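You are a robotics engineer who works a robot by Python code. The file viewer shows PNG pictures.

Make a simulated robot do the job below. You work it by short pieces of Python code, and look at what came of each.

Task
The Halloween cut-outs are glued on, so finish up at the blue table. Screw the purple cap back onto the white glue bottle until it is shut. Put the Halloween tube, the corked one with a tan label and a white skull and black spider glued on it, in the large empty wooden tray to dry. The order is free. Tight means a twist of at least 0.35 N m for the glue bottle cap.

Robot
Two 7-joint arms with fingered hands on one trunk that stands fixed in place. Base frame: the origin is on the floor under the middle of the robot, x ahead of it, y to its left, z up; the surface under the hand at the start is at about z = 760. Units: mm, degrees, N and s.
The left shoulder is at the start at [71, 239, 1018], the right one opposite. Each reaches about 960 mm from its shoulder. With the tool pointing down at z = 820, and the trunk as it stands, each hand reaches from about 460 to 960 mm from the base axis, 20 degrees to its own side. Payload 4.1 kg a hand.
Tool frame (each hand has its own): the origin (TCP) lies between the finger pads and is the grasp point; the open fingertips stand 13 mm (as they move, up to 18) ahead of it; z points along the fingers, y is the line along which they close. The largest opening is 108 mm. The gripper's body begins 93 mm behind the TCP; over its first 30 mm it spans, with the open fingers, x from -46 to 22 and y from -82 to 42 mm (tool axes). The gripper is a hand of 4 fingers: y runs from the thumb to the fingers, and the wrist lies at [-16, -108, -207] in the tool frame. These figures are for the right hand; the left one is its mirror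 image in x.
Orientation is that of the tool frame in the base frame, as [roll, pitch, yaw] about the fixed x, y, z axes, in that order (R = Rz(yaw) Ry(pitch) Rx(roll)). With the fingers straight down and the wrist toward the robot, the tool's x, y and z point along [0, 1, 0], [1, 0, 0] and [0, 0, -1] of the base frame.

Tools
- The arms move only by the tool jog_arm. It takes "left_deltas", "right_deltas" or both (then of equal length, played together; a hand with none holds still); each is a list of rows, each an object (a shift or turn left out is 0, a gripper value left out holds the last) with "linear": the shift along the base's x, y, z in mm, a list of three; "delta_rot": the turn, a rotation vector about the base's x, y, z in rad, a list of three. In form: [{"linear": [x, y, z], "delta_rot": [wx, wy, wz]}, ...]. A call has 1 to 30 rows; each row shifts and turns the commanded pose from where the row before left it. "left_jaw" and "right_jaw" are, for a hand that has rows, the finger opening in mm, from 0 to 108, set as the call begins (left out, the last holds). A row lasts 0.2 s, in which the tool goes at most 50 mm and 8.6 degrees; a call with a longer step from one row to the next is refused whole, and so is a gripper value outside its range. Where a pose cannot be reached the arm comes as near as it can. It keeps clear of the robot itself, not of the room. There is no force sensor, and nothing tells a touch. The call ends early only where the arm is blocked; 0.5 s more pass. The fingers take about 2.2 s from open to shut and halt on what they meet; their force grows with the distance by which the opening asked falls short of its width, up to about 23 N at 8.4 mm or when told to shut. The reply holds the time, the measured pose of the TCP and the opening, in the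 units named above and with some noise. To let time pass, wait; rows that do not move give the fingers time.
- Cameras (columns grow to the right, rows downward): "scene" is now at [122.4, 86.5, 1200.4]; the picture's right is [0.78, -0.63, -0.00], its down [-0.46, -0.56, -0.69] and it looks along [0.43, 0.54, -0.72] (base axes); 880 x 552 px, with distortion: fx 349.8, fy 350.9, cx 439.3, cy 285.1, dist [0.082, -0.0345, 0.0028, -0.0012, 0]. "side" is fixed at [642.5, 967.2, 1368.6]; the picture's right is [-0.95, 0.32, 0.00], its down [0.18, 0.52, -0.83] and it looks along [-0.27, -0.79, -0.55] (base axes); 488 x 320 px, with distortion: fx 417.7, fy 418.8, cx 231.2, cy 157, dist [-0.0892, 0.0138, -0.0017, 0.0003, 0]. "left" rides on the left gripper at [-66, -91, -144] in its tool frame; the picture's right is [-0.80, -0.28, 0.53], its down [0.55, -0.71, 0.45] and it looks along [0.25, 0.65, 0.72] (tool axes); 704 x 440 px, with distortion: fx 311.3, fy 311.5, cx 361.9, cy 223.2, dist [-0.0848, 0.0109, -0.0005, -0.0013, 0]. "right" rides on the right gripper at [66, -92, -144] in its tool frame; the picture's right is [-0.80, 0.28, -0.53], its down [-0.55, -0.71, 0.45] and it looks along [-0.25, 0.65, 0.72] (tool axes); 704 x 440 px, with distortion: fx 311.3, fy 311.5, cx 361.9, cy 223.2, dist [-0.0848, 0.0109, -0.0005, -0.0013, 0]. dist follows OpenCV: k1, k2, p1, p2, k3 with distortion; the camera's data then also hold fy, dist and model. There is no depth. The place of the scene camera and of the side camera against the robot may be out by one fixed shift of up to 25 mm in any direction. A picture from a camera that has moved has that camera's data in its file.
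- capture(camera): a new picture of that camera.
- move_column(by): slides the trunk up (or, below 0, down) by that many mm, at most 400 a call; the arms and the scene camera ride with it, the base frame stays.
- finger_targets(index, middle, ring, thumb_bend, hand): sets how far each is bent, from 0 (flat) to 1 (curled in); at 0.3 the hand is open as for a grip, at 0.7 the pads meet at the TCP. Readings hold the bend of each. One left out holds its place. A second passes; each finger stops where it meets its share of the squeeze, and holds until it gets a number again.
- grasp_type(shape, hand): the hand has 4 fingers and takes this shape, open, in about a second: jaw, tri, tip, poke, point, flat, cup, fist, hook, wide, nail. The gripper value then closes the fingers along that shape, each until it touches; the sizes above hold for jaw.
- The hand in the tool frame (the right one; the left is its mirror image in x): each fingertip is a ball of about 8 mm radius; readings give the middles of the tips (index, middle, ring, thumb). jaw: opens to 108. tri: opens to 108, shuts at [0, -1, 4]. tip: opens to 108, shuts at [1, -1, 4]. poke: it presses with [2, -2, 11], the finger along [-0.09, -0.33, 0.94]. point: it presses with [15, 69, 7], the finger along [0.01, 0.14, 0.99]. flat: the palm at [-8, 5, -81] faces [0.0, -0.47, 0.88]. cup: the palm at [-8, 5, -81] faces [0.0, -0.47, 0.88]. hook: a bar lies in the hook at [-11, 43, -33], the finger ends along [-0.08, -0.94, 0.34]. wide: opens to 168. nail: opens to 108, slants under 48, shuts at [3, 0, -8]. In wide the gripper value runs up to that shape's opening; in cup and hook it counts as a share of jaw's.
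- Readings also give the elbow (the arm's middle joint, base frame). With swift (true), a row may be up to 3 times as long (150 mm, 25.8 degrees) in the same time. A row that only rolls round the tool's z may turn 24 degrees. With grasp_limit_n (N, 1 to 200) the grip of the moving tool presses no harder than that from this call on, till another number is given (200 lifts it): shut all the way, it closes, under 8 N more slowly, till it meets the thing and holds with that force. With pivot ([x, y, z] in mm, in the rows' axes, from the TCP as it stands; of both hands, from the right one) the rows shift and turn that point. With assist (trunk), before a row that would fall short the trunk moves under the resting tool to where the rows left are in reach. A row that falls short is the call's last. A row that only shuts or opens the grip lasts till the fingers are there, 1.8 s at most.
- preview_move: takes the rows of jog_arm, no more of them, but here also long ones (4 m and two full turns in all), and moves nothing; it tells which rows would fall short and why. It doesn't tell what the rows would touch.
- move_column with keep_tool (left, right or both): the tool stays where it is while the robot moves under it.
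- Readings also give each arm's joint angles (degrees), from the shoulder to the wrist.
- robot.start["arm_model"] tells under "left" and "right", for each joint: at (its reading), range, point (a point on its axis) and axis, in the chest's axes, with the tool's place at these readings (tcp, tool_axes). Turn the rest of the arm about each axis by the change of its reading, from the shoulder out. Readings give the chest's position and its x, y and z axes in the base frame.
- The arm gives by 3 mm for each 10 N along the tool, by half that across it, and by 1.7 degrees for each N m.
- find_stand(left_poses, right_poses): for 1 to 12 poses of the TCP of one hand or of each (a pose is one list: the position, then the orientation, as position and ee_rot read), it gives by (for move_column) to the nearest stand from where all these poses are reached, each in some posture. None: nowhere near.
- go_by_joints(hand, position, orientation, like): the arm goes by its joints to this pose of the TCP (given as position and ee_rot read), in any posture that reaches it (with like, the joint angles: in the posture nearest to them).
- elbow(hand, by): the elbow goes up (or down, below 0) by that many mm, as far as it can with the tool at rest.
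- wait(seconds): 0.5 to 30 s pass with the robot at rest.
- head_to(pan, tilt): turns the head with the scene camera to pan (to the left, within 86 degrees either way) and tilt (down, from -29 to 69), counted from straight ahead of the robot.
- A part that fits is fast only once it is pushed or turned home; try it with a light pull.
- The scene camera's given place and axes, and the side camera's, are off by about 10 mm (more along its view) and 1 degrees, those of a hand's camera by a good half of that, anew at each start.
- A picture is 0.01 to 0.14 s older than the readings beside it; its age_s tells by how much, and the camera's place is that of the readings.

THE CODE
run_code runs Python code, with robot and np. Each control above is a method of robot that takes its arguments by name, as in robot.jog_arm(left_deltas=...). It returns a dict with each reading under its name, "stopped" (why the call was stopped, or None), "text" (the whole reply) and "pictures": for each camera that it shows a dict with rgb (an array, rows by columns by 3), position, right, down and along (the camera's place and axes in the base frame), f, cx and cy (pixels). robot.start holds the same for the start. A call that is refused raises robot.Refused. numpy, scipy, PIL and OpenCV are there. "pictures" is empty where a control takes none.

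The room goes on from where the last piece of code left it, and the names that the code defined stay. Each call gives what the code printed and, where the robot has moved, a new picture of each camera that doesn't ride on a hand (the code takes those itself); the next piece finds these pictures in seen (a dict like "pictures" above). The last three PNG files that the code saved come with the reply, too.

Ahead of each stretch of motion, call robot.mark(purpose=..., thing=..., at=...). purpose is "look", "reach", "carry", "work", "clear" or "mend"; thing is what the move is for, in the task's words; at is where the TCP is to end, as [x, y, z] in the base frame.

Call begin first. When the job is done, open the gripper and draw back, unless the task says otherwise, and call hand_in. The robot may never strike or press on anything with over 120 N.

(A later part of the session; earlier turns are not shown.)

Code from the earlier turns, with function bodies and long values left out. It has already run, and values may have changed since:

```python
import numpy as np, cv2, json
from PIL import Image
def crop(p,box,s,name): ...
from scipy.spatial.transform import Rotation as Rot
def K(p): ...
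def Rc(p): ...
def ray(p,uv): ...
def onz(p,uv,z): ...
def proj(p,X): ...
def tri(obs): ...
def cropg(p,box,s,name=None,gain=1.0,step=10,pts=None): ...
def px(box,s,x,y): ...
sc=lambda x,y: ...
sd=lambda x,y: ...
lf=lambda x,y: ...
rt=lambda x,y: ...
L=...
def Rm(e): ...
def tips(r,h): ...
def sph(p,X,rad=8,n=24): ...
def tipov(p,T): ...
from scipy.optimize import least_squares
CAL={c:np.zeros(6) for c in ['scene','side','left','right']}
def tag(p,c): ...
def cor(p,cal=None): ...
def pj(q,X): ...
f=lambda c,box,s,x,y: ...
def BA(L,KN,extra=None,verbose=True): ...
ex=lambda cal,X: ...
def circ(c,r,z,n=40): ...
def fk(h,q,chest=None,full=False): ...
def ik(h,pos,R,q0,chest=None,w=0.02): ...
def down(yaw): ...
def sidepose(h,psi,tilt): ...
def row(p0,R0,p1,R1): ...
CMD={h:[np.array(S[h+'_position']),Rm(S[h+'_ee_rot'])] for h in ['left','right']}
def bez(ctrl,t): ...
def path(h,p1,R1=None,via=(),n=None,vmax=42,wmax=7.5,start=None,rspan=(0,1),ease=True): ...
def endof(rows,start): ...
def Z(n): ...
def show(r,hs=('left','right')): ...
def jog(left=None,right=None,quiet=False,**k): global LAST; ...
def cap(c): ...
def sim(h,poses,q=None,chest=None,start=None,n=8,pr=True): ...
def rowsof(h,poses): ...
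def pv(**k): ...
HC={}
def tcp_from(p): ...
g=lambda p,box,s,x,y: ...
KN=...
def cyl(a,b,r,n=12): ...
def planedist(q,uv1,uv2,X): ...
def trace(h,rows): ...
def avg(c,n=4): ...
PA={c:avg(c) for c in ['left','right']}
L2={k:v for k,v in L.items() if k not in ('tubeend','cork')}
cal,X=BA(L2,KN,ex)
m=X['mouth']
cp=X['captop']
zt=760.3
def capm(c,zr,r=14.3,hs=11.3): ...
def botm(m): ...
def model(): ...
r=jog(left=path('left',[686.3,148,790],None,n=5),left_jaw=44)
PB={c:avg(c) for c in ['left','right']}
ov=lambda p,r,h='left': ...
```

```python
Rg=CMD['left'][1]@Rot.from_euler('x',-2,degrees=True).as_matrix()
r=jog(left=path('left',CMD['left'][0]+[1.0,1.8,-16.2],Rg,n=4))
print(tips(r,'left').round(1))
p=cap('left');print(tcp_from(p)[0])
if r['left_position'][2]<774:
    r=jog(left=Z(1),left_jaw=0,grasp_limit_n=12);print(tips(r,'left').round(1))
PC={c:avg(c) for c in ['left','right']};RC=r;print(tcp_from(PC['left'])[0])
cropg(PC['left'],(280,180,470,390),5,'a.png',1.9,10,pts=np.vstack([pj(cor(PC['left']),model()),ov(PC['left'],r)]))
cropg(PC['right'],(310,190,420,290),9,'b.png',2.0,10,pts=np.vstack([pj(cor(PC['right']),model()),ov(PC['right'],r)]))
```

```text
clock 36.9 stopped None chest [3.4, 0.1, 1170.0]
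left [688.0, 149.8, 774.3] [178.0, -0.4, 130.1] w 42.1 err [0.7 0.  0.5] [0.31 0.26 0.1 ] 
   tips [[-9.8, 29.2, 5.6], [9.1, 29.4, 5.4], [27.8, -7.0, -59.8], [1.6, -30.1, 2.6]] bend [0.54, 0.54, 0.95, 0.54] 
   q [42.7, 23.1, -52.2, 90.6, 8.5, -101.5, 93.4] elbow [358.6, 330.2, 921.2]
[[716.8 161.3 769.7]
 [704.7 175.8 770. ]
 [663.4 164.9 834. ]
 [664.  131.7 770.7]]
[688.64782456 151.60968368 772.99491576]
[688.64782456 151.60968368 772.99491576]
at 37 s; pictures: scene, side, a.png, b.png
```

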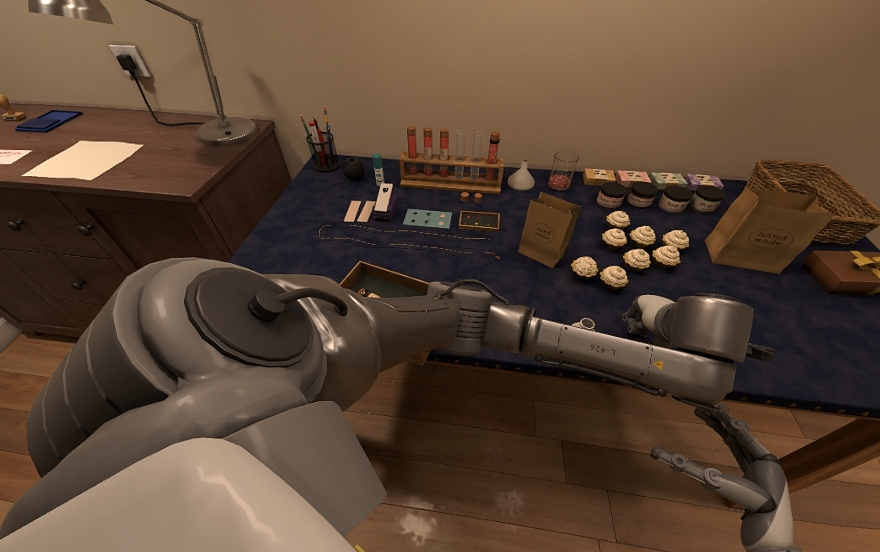

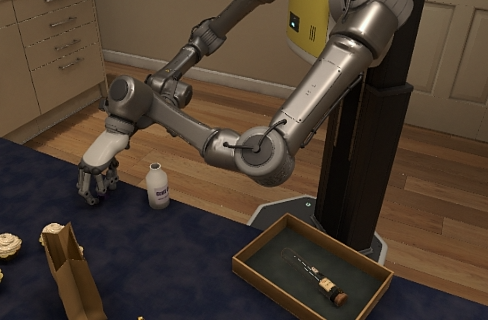

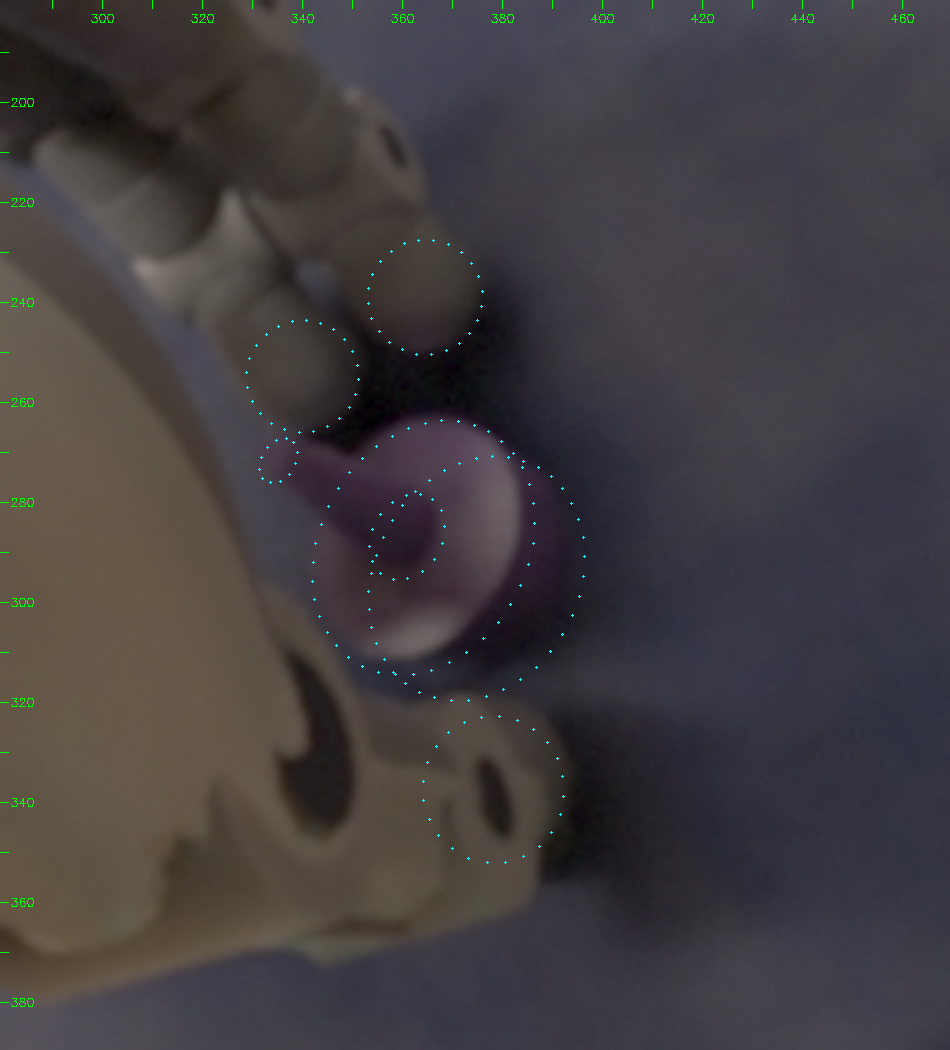

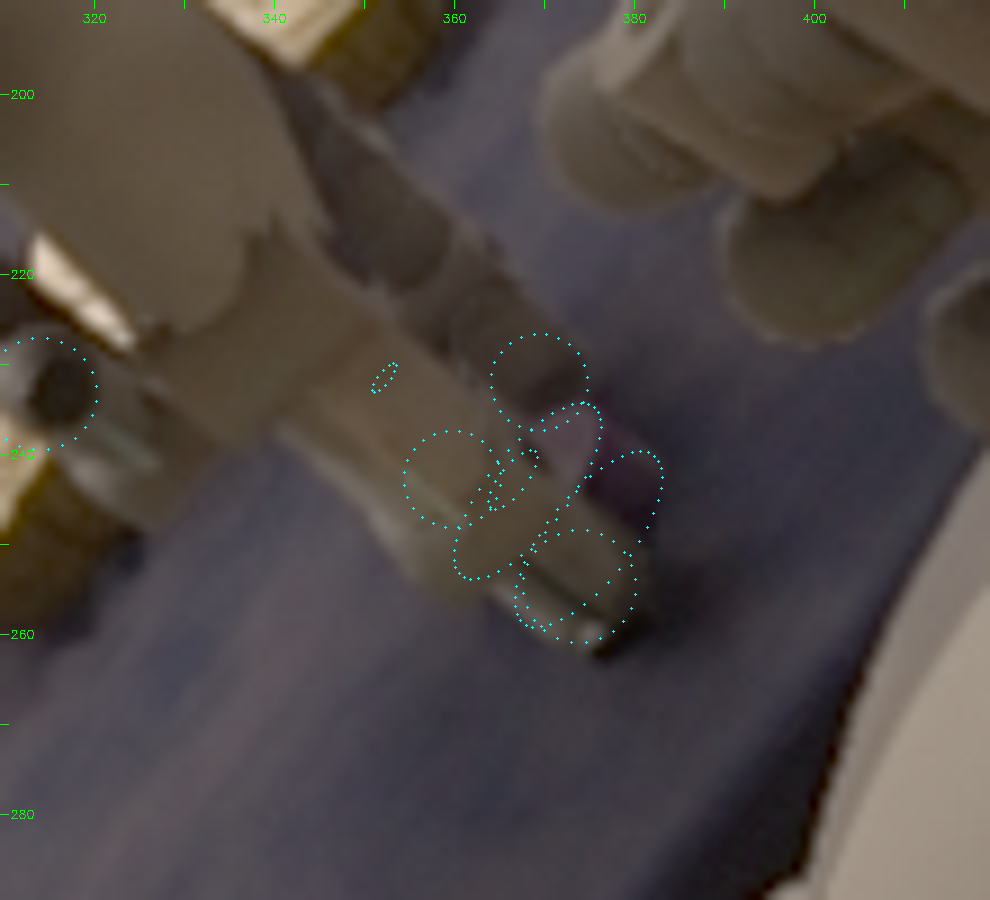

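```python
def intool(p):
    h=p['cam'];q=dict(p);q['position']=HC[h][0].copy();q['right'],q['down'],q['along']=HC[h][1];return cor(q)
qt=intool(PC['left'])
print('cap tip / top in tool',onz(qt,px((280,180),5,280,462),-25).round(1),onz(qt,px((280,180),5,416,535),0.3).round(1))
r=jog(left=[{'linear':[-0.6,-0.5,-1.0]}]+Z(5),left_jaw=0,grasp_limit_n=12);print(tips(r,'left').round(1))
PD={c:avg(c) for c in ['left','right']};RD=r;print(tcp_from(PD['left'])[0])
cropg(PD['left'],(300,200,440,370),6,'a.png',2.1,10,pts=np.vstack([pj(cor(PD['left']),model()),ov(PD['left'],r)]))
cropg(PD['right'],(310,190,420,290),9,'b.png',2.0,10,pts=np.vstack([pj(cor(PD['right']),model()),ov(PD['right'],r)]))
```

```text
cap tip / top in tool [ -0.8  -3.1 -25. ] [-0.9 -2.7  0.3]
clock 38.6 stopped None chest [3.2, -1.1, 1168.7]
left [685.7, 147.4, 773.2] [178.3, -0.3, 129.9] w 16.2 err [-1.  -1.9  0.4] [ 0.04  0.42 -0.1 ] 
   tips [[-9.5, 10.4, 4.5], [9.9, 12.0, 3.6], [27.0, -6.6, -62.1], [2.3, -24.5, 3.1]] bend [0.68, 0.67, 0.97, 0.59] 
   q [42.6, 23.1, -52.1, 90.6, 8.7, -101.4, 93.3] elbow [359.1, 332.4, 922.2]
[[699.9 146.9 769. ]
 [688.6 162.8 770. ]
 [662.1 162.5 835.2]
 [665.5 133.5 769.4]]
[687.55099517 149.72849039 774.41454119]
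at 39 s; pictures: scene, side, a.png, b.png
```

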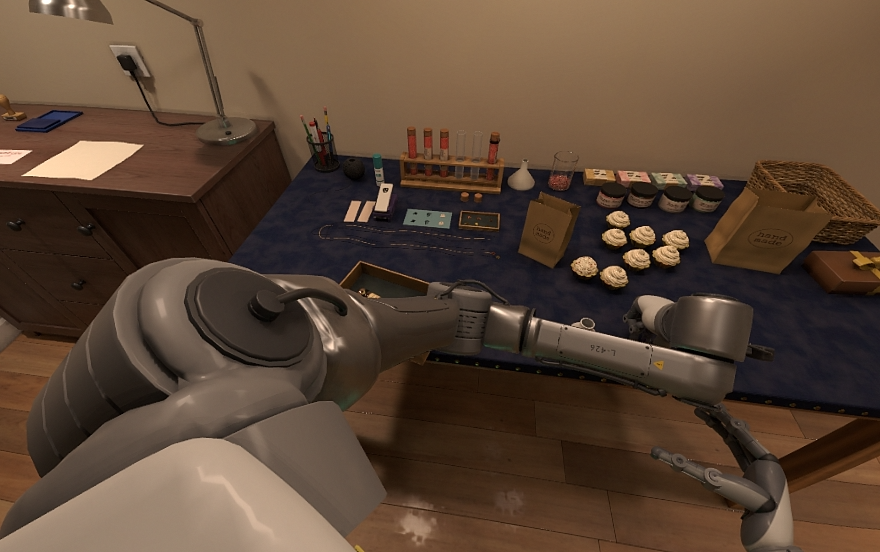

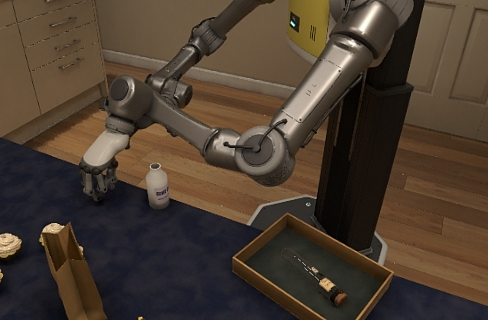

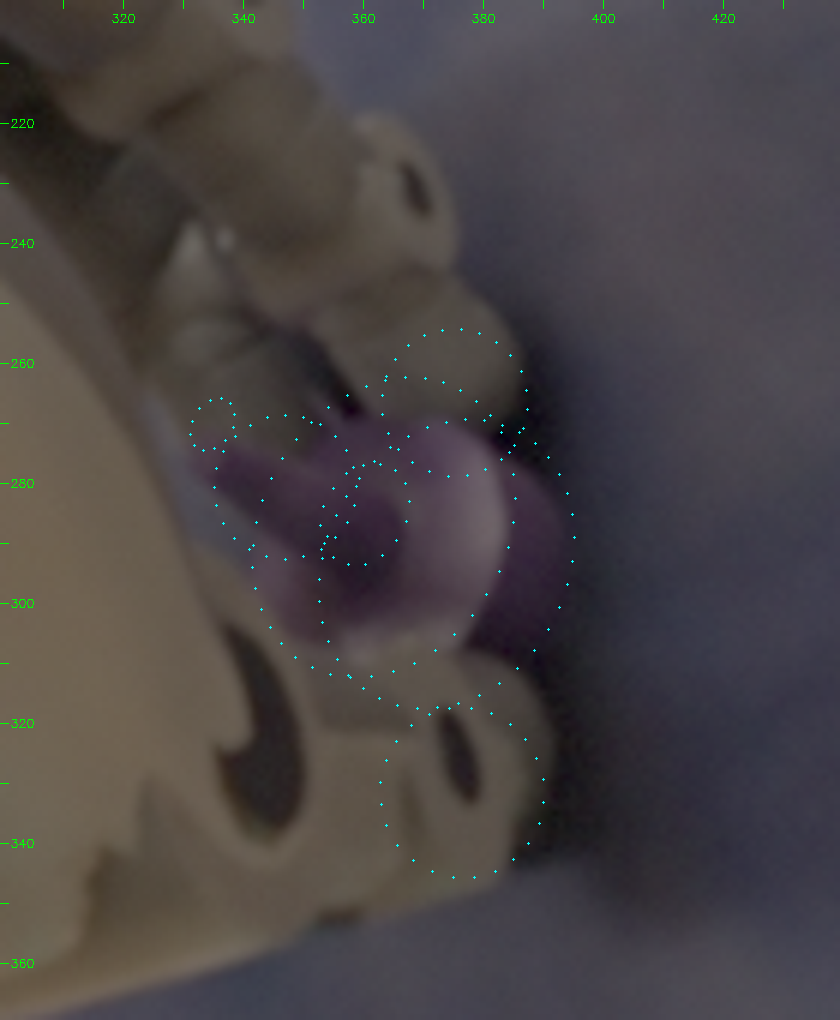

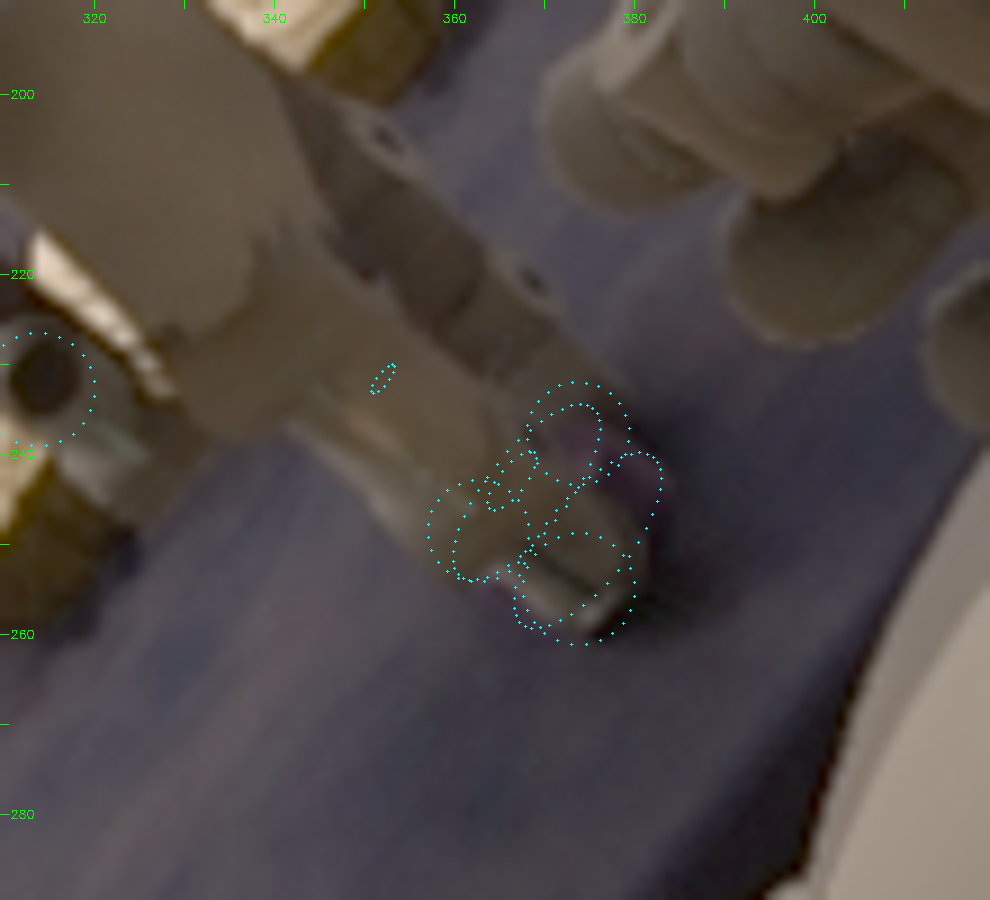

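```python
robot.mark(purpose='carry',thing='purple cap',at=[568,215,872])
r=jog(left=[{'linear':[0,0,v]} for v in (3,5,8,10,8)]);print(tips(r,'left').round(1))
PE={c:avg(c) for c in ['left','right']};RE=r;print(tcp_from(PE['left'])[0])
cropg(PE['left'],(300,200,440,370),6,'a.png',2.1,10)
cropg(PE['right'],(300,180,400,270),10,'b.png',2.0,10)
cropg(avg('side'),(70,150,130,215),14,'c.png',1.8,10)
```

```text
clock 40.1 stopped None chest [5.1, -0.3, 1169.0]
left [684.8, 149.6, 806.6] [178.1, -0.4, 130.0] w 14.9 err [-1.9  0.3 -0.2] [0.24 0.33 0.  ] 
   tips [[-9.5, 10.4, 4.5], [8.9, 11.8, 4.2], [27.5, -4.8, -70.6], [0.9, -23.3, 3.3]] bend [0.68, 0.67, 1.0, 0.59] 
   q [44.2, 24.0, -50.7, 94.3, 10.0, -105.6, 92.4] elbow [365.1, 334.4, 931.0]
[[699.  149.1 802.4]
 [688.2 164.1 802.9]
 [662.  165.7 877.2]
 [666.4 135.4 802.5]]
[685.26214671 151.44662006 806.33981338]
at 40 s; pictures: scene, side, a.png, b.png, c.png
```

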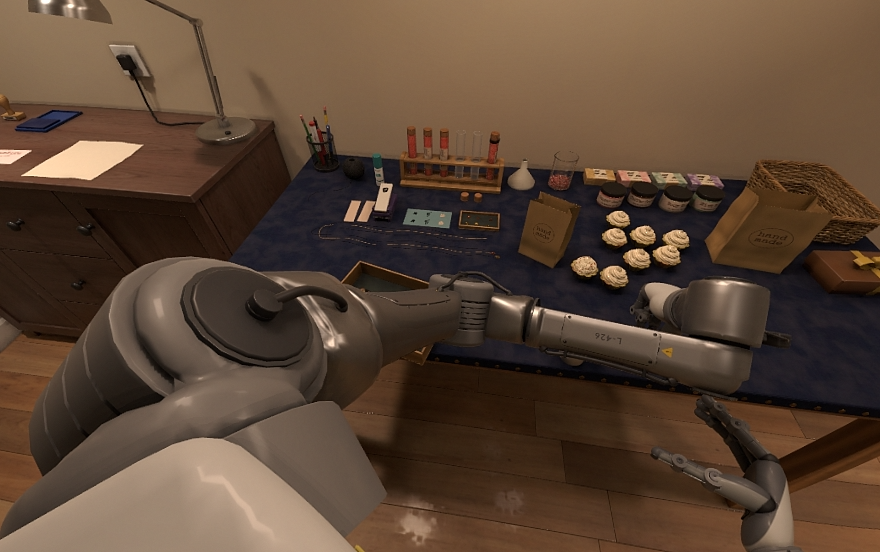

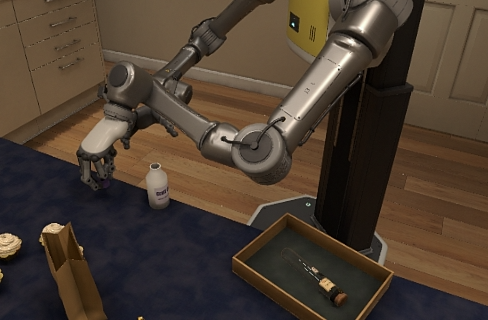

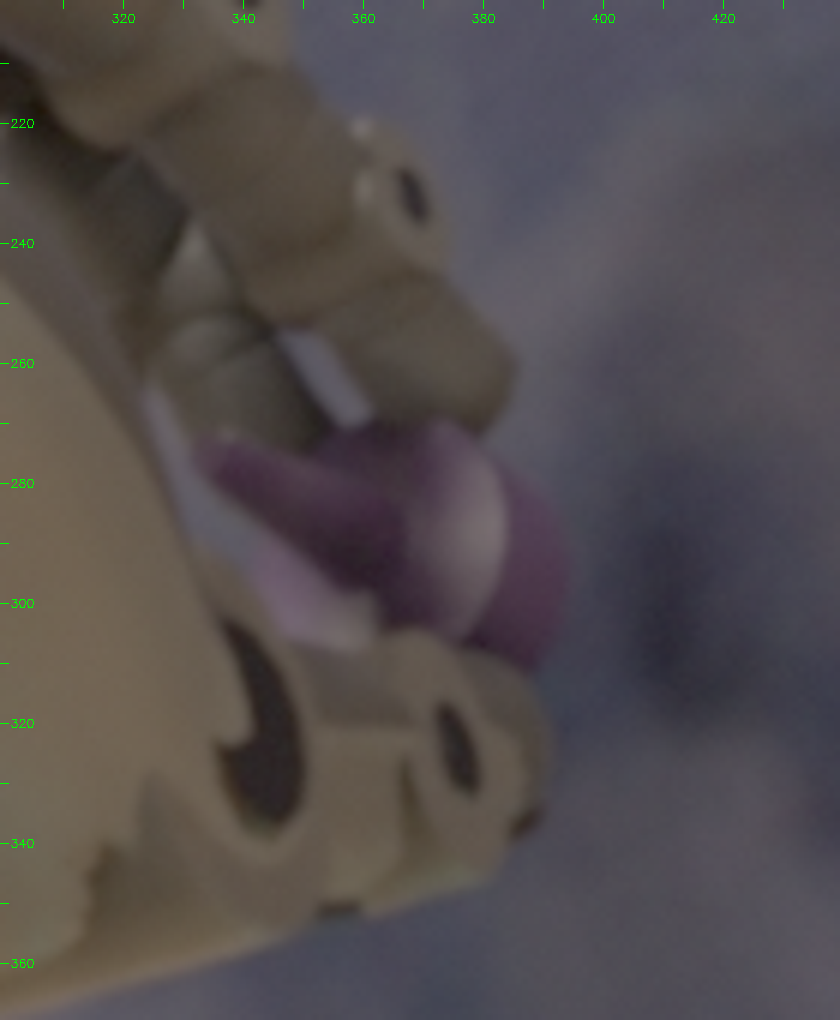

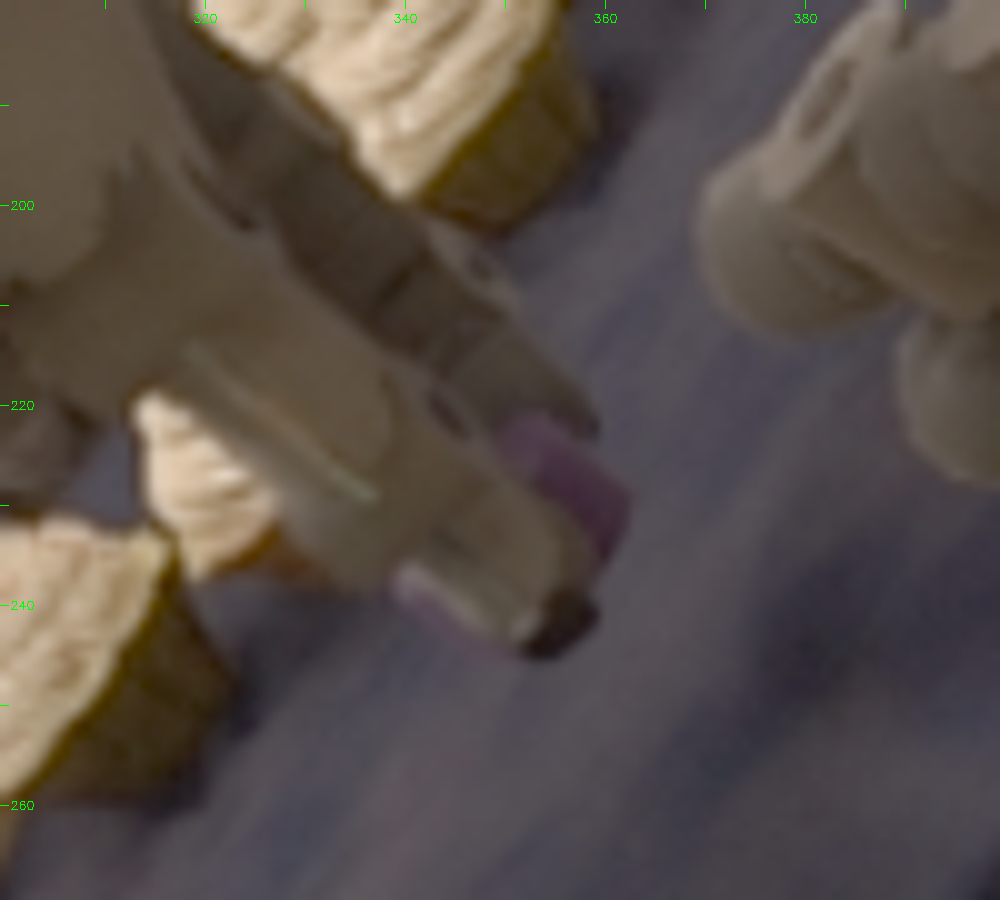

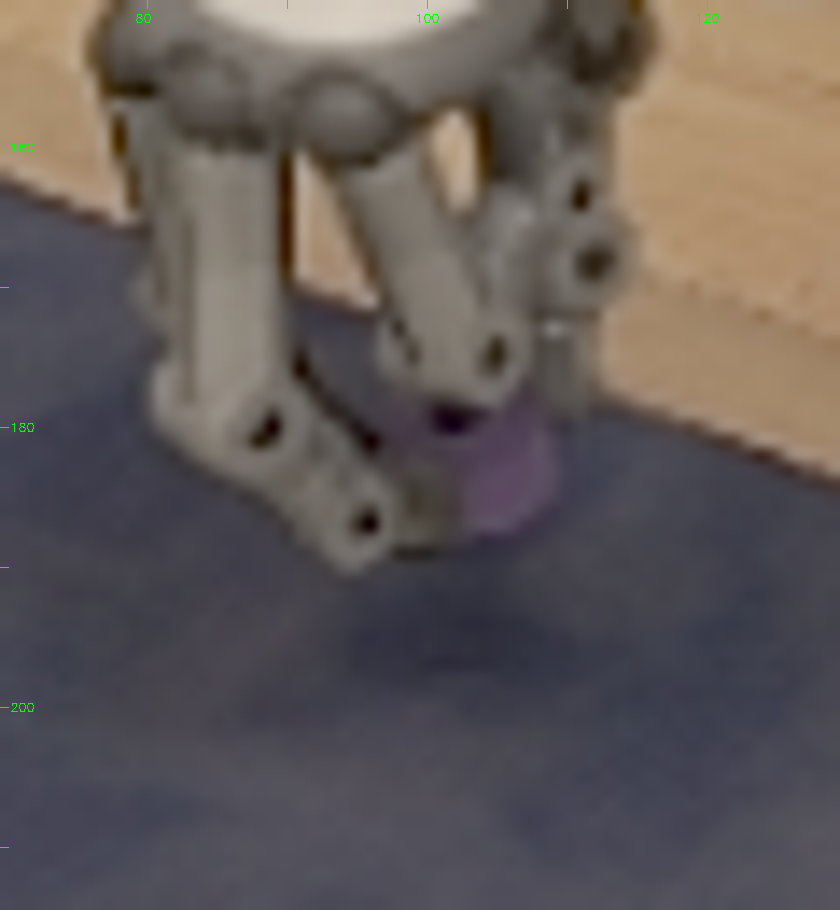

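```python
def capmodel(c,ax,r=14.0,hs=11.3,n=72):
    ax=np.array(ax,float);ax/=np.linalg.norm(ax);a=np.cross(ax,[1,0,0.]);a/=np.linalg.norm(a);b=np.cross(ax,a);t=np.linspace(0,2*np.pi,n,endpoint=False)
    ring=lambda rr,h:np.array(c)+h*ax+rr*(np.outer(np.cos(t),a)+np.outer(np.sin(t),b))
    return ring(r,0),ring(r,-hs),ring(2.3,25.3)[::max(1,n//12)],np.array(c)+25.3*ax
def fitcap(q,tip,rim,bot,c0,ax0):
    def res(x):
        ax=np.array([x[3],x[4],ax0[2]]);A,Bm,_,T=capmodel(x[:3],ax,n=720);a=pj(q,A);b=pj(q,Bm)
        r=list((pj(q,T)[0]-tip))
        r+=[np.linalg.norm(a-u,axis=1).min() for u in rim]+[np.linalg.norm(b-u,axis=1).min() for u in bot]
        return np.r_[r,(x[2]-c0[2])/0.7,(x[3]-ax0[0])/0.1,(x[4]-ax0[1])/0.1]
    s=least_squares(res,np.r_[c0,ax0[:2]],diff_step=None,x_scale=[1,1,1,.05,.05],method='trf');ax=np.r_[s.x[3:],ax0[2]]
    return s.x[:3],ax/np.linalg.norm(ax),s.fun.round(1)
qt=intool(PE['left']);u=lambda x,y:np.array(px((300,200),6,x,y))
up=Rm(RD['left_ee_rot']).T@[0,0,1];print('up in tool',up)
cT,aT,f_=fitcap(qt,u(220,455),[u(508,525),u(492,465),u(450,425),u(490,595),u(455,637),u(330,440),u(380,421),u(290,640),u(248,585)],[u(570,570),u(552,500),u(555,645)],np.array([0,-4.5,0.7]),up)
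print(cT,aT,f_)
A,Bm,Tn,_=capmodel(cT,aT,n=48)
cropg(PE['left'],(315,250,410,325),10,'a.png',2.1,10,pts=pj(qt,np.vstack([A,Bm,Tn])))
RG=sidepose('right',88,5);G=np.array([567.6,214.0,815])
Rl=CMD['left'][1];tgt=np.array([565.7,212.9,865.2+11.3+14])-Rl@cT
lrows=path('left',tgt,None,via=[[686,150,900],[640,180,915]],n=11)
rrows=path('right',G,RG,via=[[563,110,818]],n=11)
print(trace('left',lrows),trace('right',rrows))
print(robot.preview_move(left_deltas=lrows,right_deltas=rrows)['text'])
```

```text
up in tool [ 0.00523596  0.02966584 -0.99954616]
[ 0.79522216 -4.30524825  1.74032379] [ 0.00618944  0.05143126 -0.99865736] [-1.6 -0.8  0.4  0.9  1.2  0.8  2.1  0.3  1.3  4.   1.   0.2  0.2  0.5
  1.5  0.   0.2]
[[686.0, 149.0, 816.0], [685.0, 150.0, 830.0], [683.0, 152.0, 847.0], [676.0, 156.0, 868.0], [663.0, 164.0, 886.0], [645.0, 175.0, 898.0], [624.0, 186.0, 902.0], [605.0, 197.0, 901.0], [589.0, 205.0, 898.0], [577.0, 211.0, 895.0], [569.0, 215.0, 892.0]] [[551.0, 33.0, 831.0], [553.0, 47.0, 829.0], [555.0, 64.0, 826.0], [558.0, 84.0, 824.0], [560.0, 107.0, 821.0], [562.0, 131.0, 819.0], [564.0, 154.0, 818.0], [566.0, 174.0, 817.0], [567.0, 192.0, 816.0], [567.0, 205.0, 815.0], [568.0, 214.0, 815.0]]
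every row is in reach
left fingertips at the last pose, as now bent (base frame): [[583.0, 214.0, 888.0], [573.0, 230.0, 888.0], [546.0, 230.0, 962.0], [550.0, 200.0, 888.0]]
right fingertips at the last pose, as now bent (base frame): [[627.0, 216.0, 824.0], [628.0, 214.0, 806.0], [628.0, 209.0, 788.0], [505.0, 217.0, 809.0]]
at 40 s; pictures: scene, side, a.png
```

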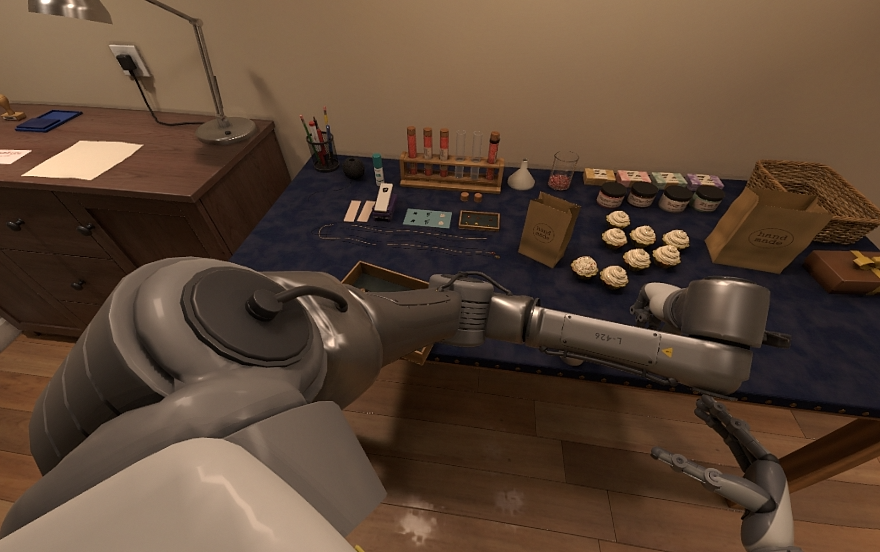

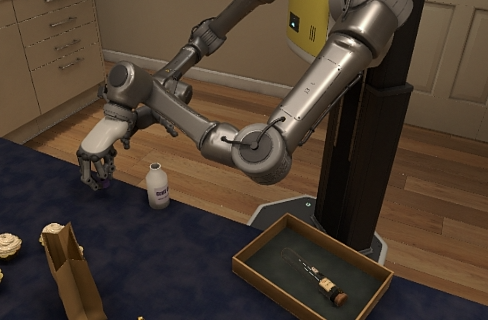

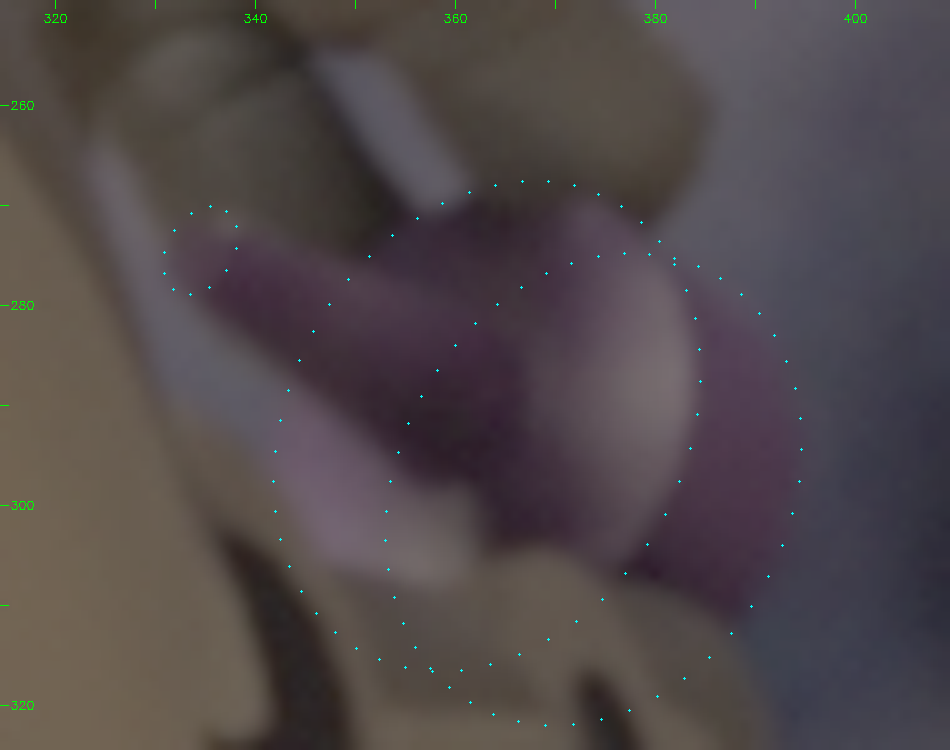

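```python
robot.mark(purpose='carry',thing='purple cap to the glue bottle',at=[float(v) for v in tgt])
r=jog(left=lrows,right=rrows,right_jaw=76)
PF={c:avg(c) for c in ['left','right','side']};RF=r;print(tcp_from(PF['left'])[0],tcp_from(PF['right'])[0])
def capworld(r): 
    R=Rm(r['left_ee_rot']);return np.array(r['left_position'])+R@cT,R@aT
def ovall(p,r): 
    A,Bm,Tn,_=capmodel(*capworld(r),n=36);return pj(cor(p),np.vstack([A,Bm,Tn,botm(m)]))
cropg(PF['left'],(280,200,520,420),4.5,'a.png',1.8,10,pts=ovall(PF['left'],r))
cropg(PF['right'],(150,110,480,420),3.3,'b.png',1.8,10,pts=np.vstack([ovall(PF['right'],r),ov(PF['right'],r,'right')]))
cropg(PF['side'],(110,120,210,220),10,'c.png',1.4,10)
```

```text
clock 43.5 stopped None chest [2.8, 1.8, 1169.1]
left [569.5, 215.1, 891.5] [178.0, -0.2, 130.2] w 15.5 err [ 0.   0.1 -0.9] [0.15 0.13 0.2 ] 
   tips [[-9.5, 10.4, 4.5], [10.3, 12.5, 4.0], [27.5, -4.8, -70.6], [0.9, -23.3, 3.3]] bend [0.68, 0.67, 1.0, 0.59] 
   q [53.7, 51.5, -66.0, 130.8, 35.2, -114.4, 118.4] elbow [361.1, 473.8, 1056.9]
right [567.2, 215.6, 815.3] [-178.5, -85.2, 86.7] w 73.7 err [-0.4  1.6  0.3] [0.21 0.12 0.19] 
   tips [[9.0, 44.7, 3.7], [-10.1, 45.3, 4.3], [-27.6, 46.0, -0.4], [-5.4, -46.6, 2.5]] bend [0.42, 0.42, 0.42, 0.44] 
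   q [28.4, 11.5, -48.5, 78.2, -139.3, 1.7, -105.1] elbow [278.1, -278.2, 844.8]
[569.78003076 216.00399164 891.65840357] [568.59855154 215.02225561 818.54121089]
at 44 s; pictures: scene, side, a.png, b.png, c.png
```

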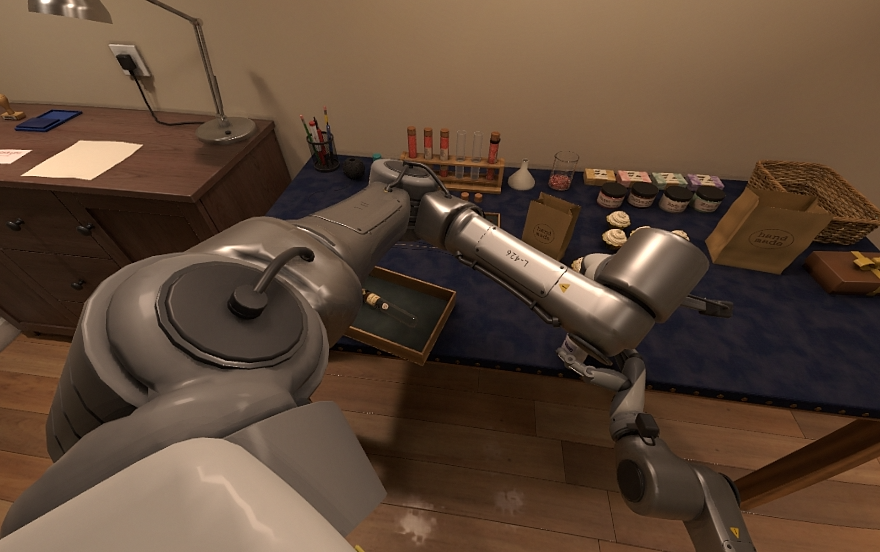

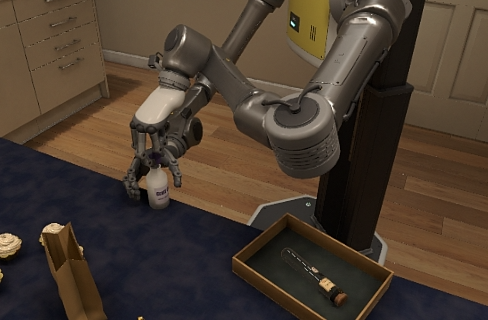

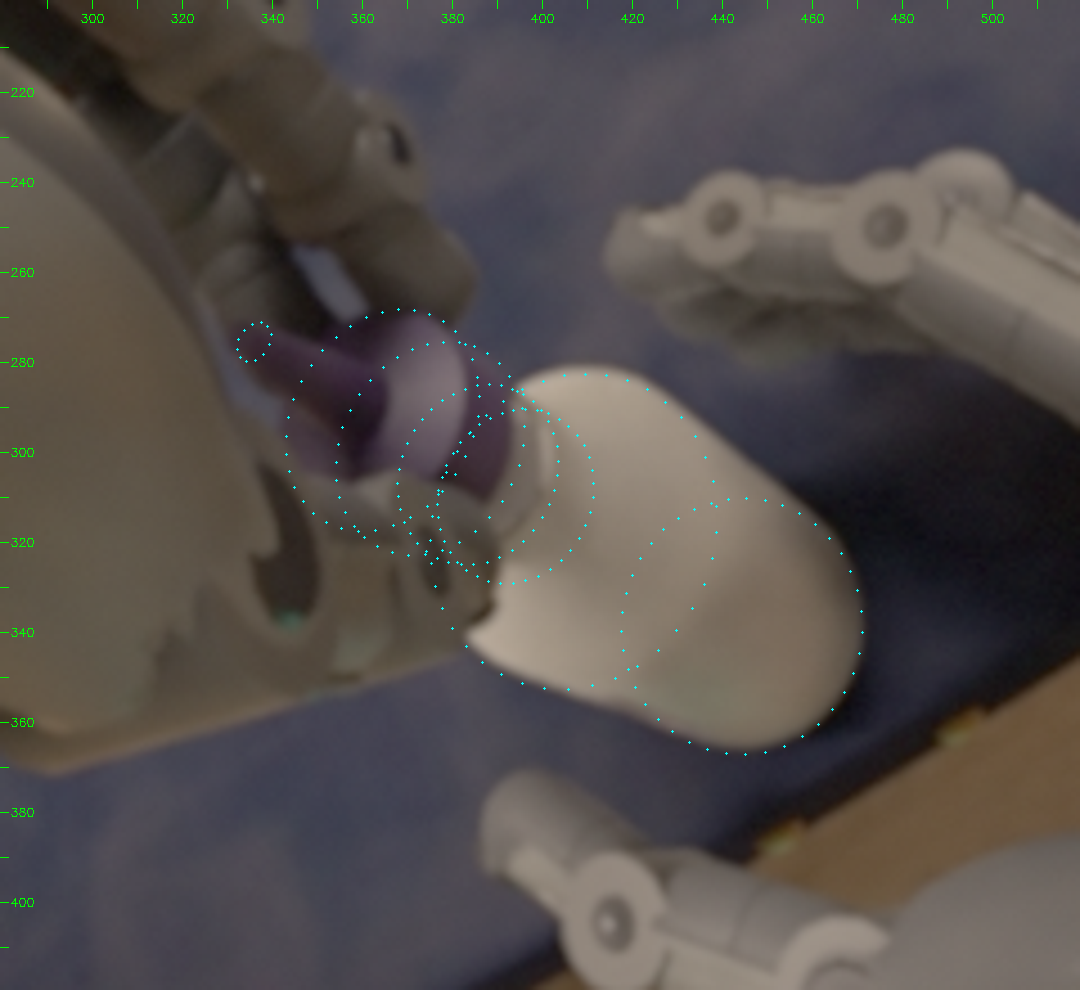

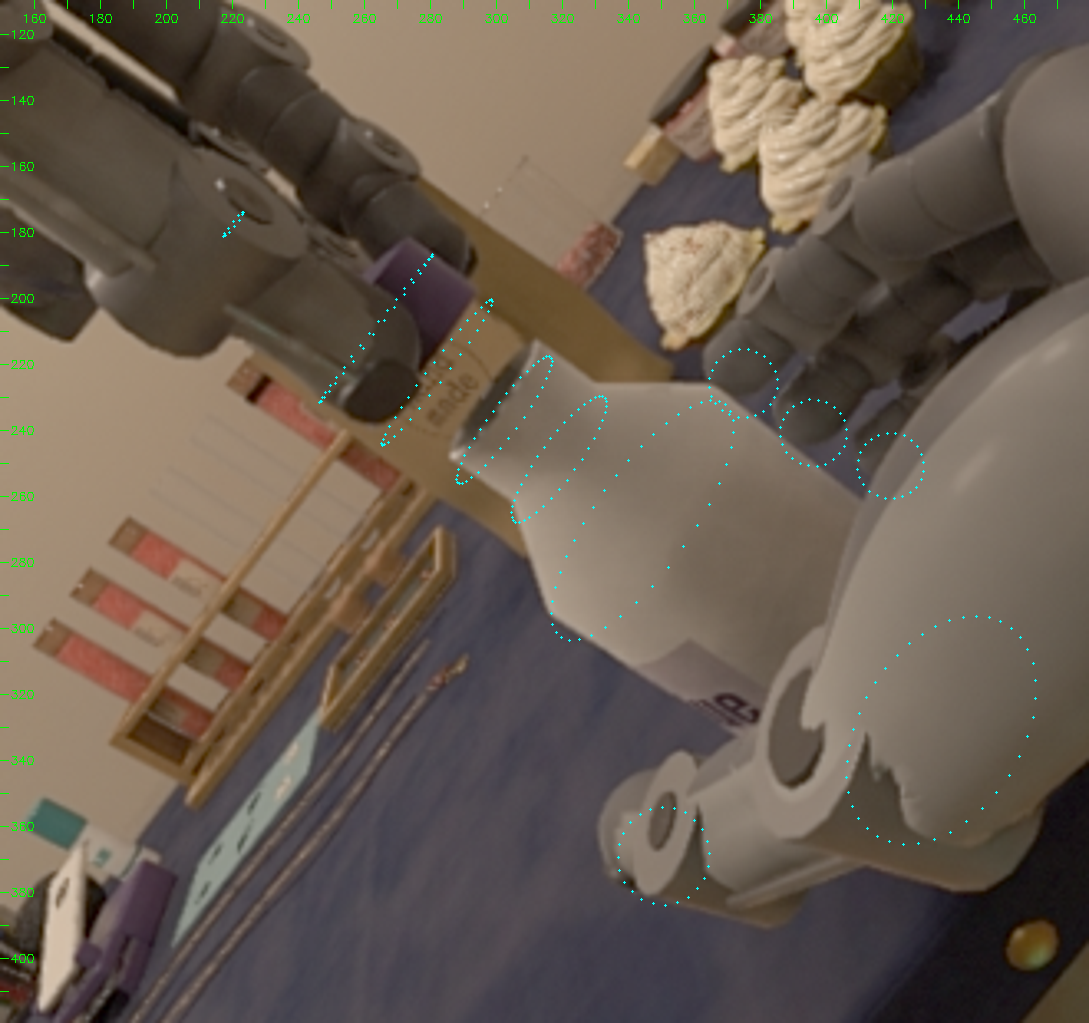

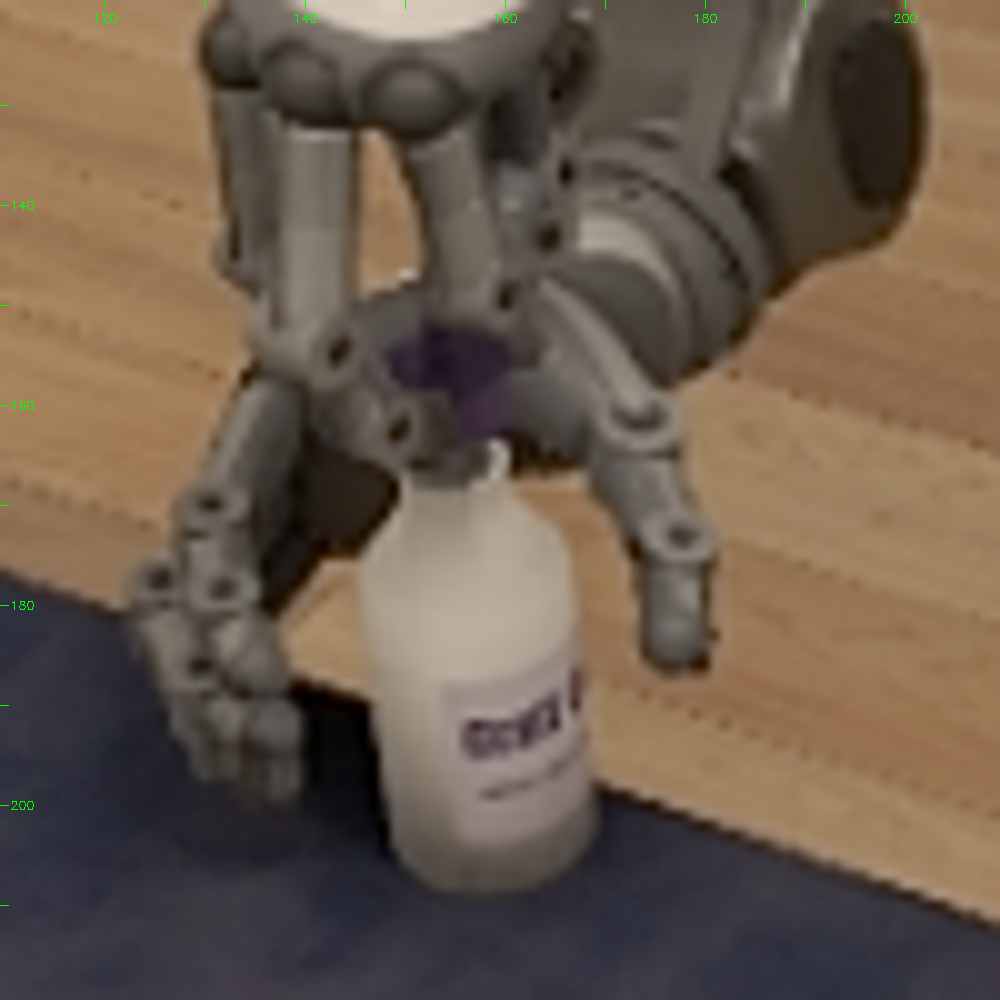

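```python
robot.mark(purpose='reach',thing='glue bottle',at=G.tolist())
r=jog(right=Z(1),right_jaw=0,grasp_limit_n=200);show(r,['left'])
PG={c:avg(c) for c in ['left','right','side']};RGr=r
cropg(PG['left'],(280,200,520,420),4.5,'a.png',1.8,10,pts=ovall(PG['left'],r))
cropg(PG['right'],(220,150,420,350),5.5,'b.png',1.8,10)
a=cropg(PF['side'],(125,140,190,215),10,None,1.4,10);b=cropg(PG['side'],(125,140,190,215),10,None,1.4,10);Image.fromarray(np.hstack([a,b])).save('c.png')
```

```text
clock 46.4 stopped None chest [2.9, 1.8, 1169.1]
right [566.2, 213.6, 816.4] [-178.3, -85.0, 86.4] w 36.8 err [-1.4 -0.4  1.4] [0.01 0.15 0.09] 
   tips [[7.9, 25.2, 4.0], [-10.1, 25.8, 4.0], [-26.7, 27.3, -0.2], [-1.3, -28.2, 2.3]] bend [0.57, 0.56, 0.56, 0.55] 
   q [28.1, 11.7, -48.4, 78.7, -139.2, 1.9, -105.2] elbow [274.2, -276.5, 845.9]
clock 46.4 stopped None chest [2.9, 1.8, 1169.1]
left [569.5, 215.2, 891.4] [178.0, -0.2, 130.2] w 15.3 err [ 0.   0.2 -1. ] [0.15 0.13 0.2 ] 
   tips [[-9.5, 10.4, 4.5], [10.3, 12.5, 4.0], [27.5, -4.8, -70.6], [0.9, -23.3, 3.3]] bend [0.68, 0.67, 1.0, 0.59] 
   q [53.7, 51.5, -65.9, 130.8, 35.2, -114.4, 118.4] elbow [361.1, 473.8, 1056.9]
at 46 s; pictures: scene, side, a.png, b.png, c.png
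```

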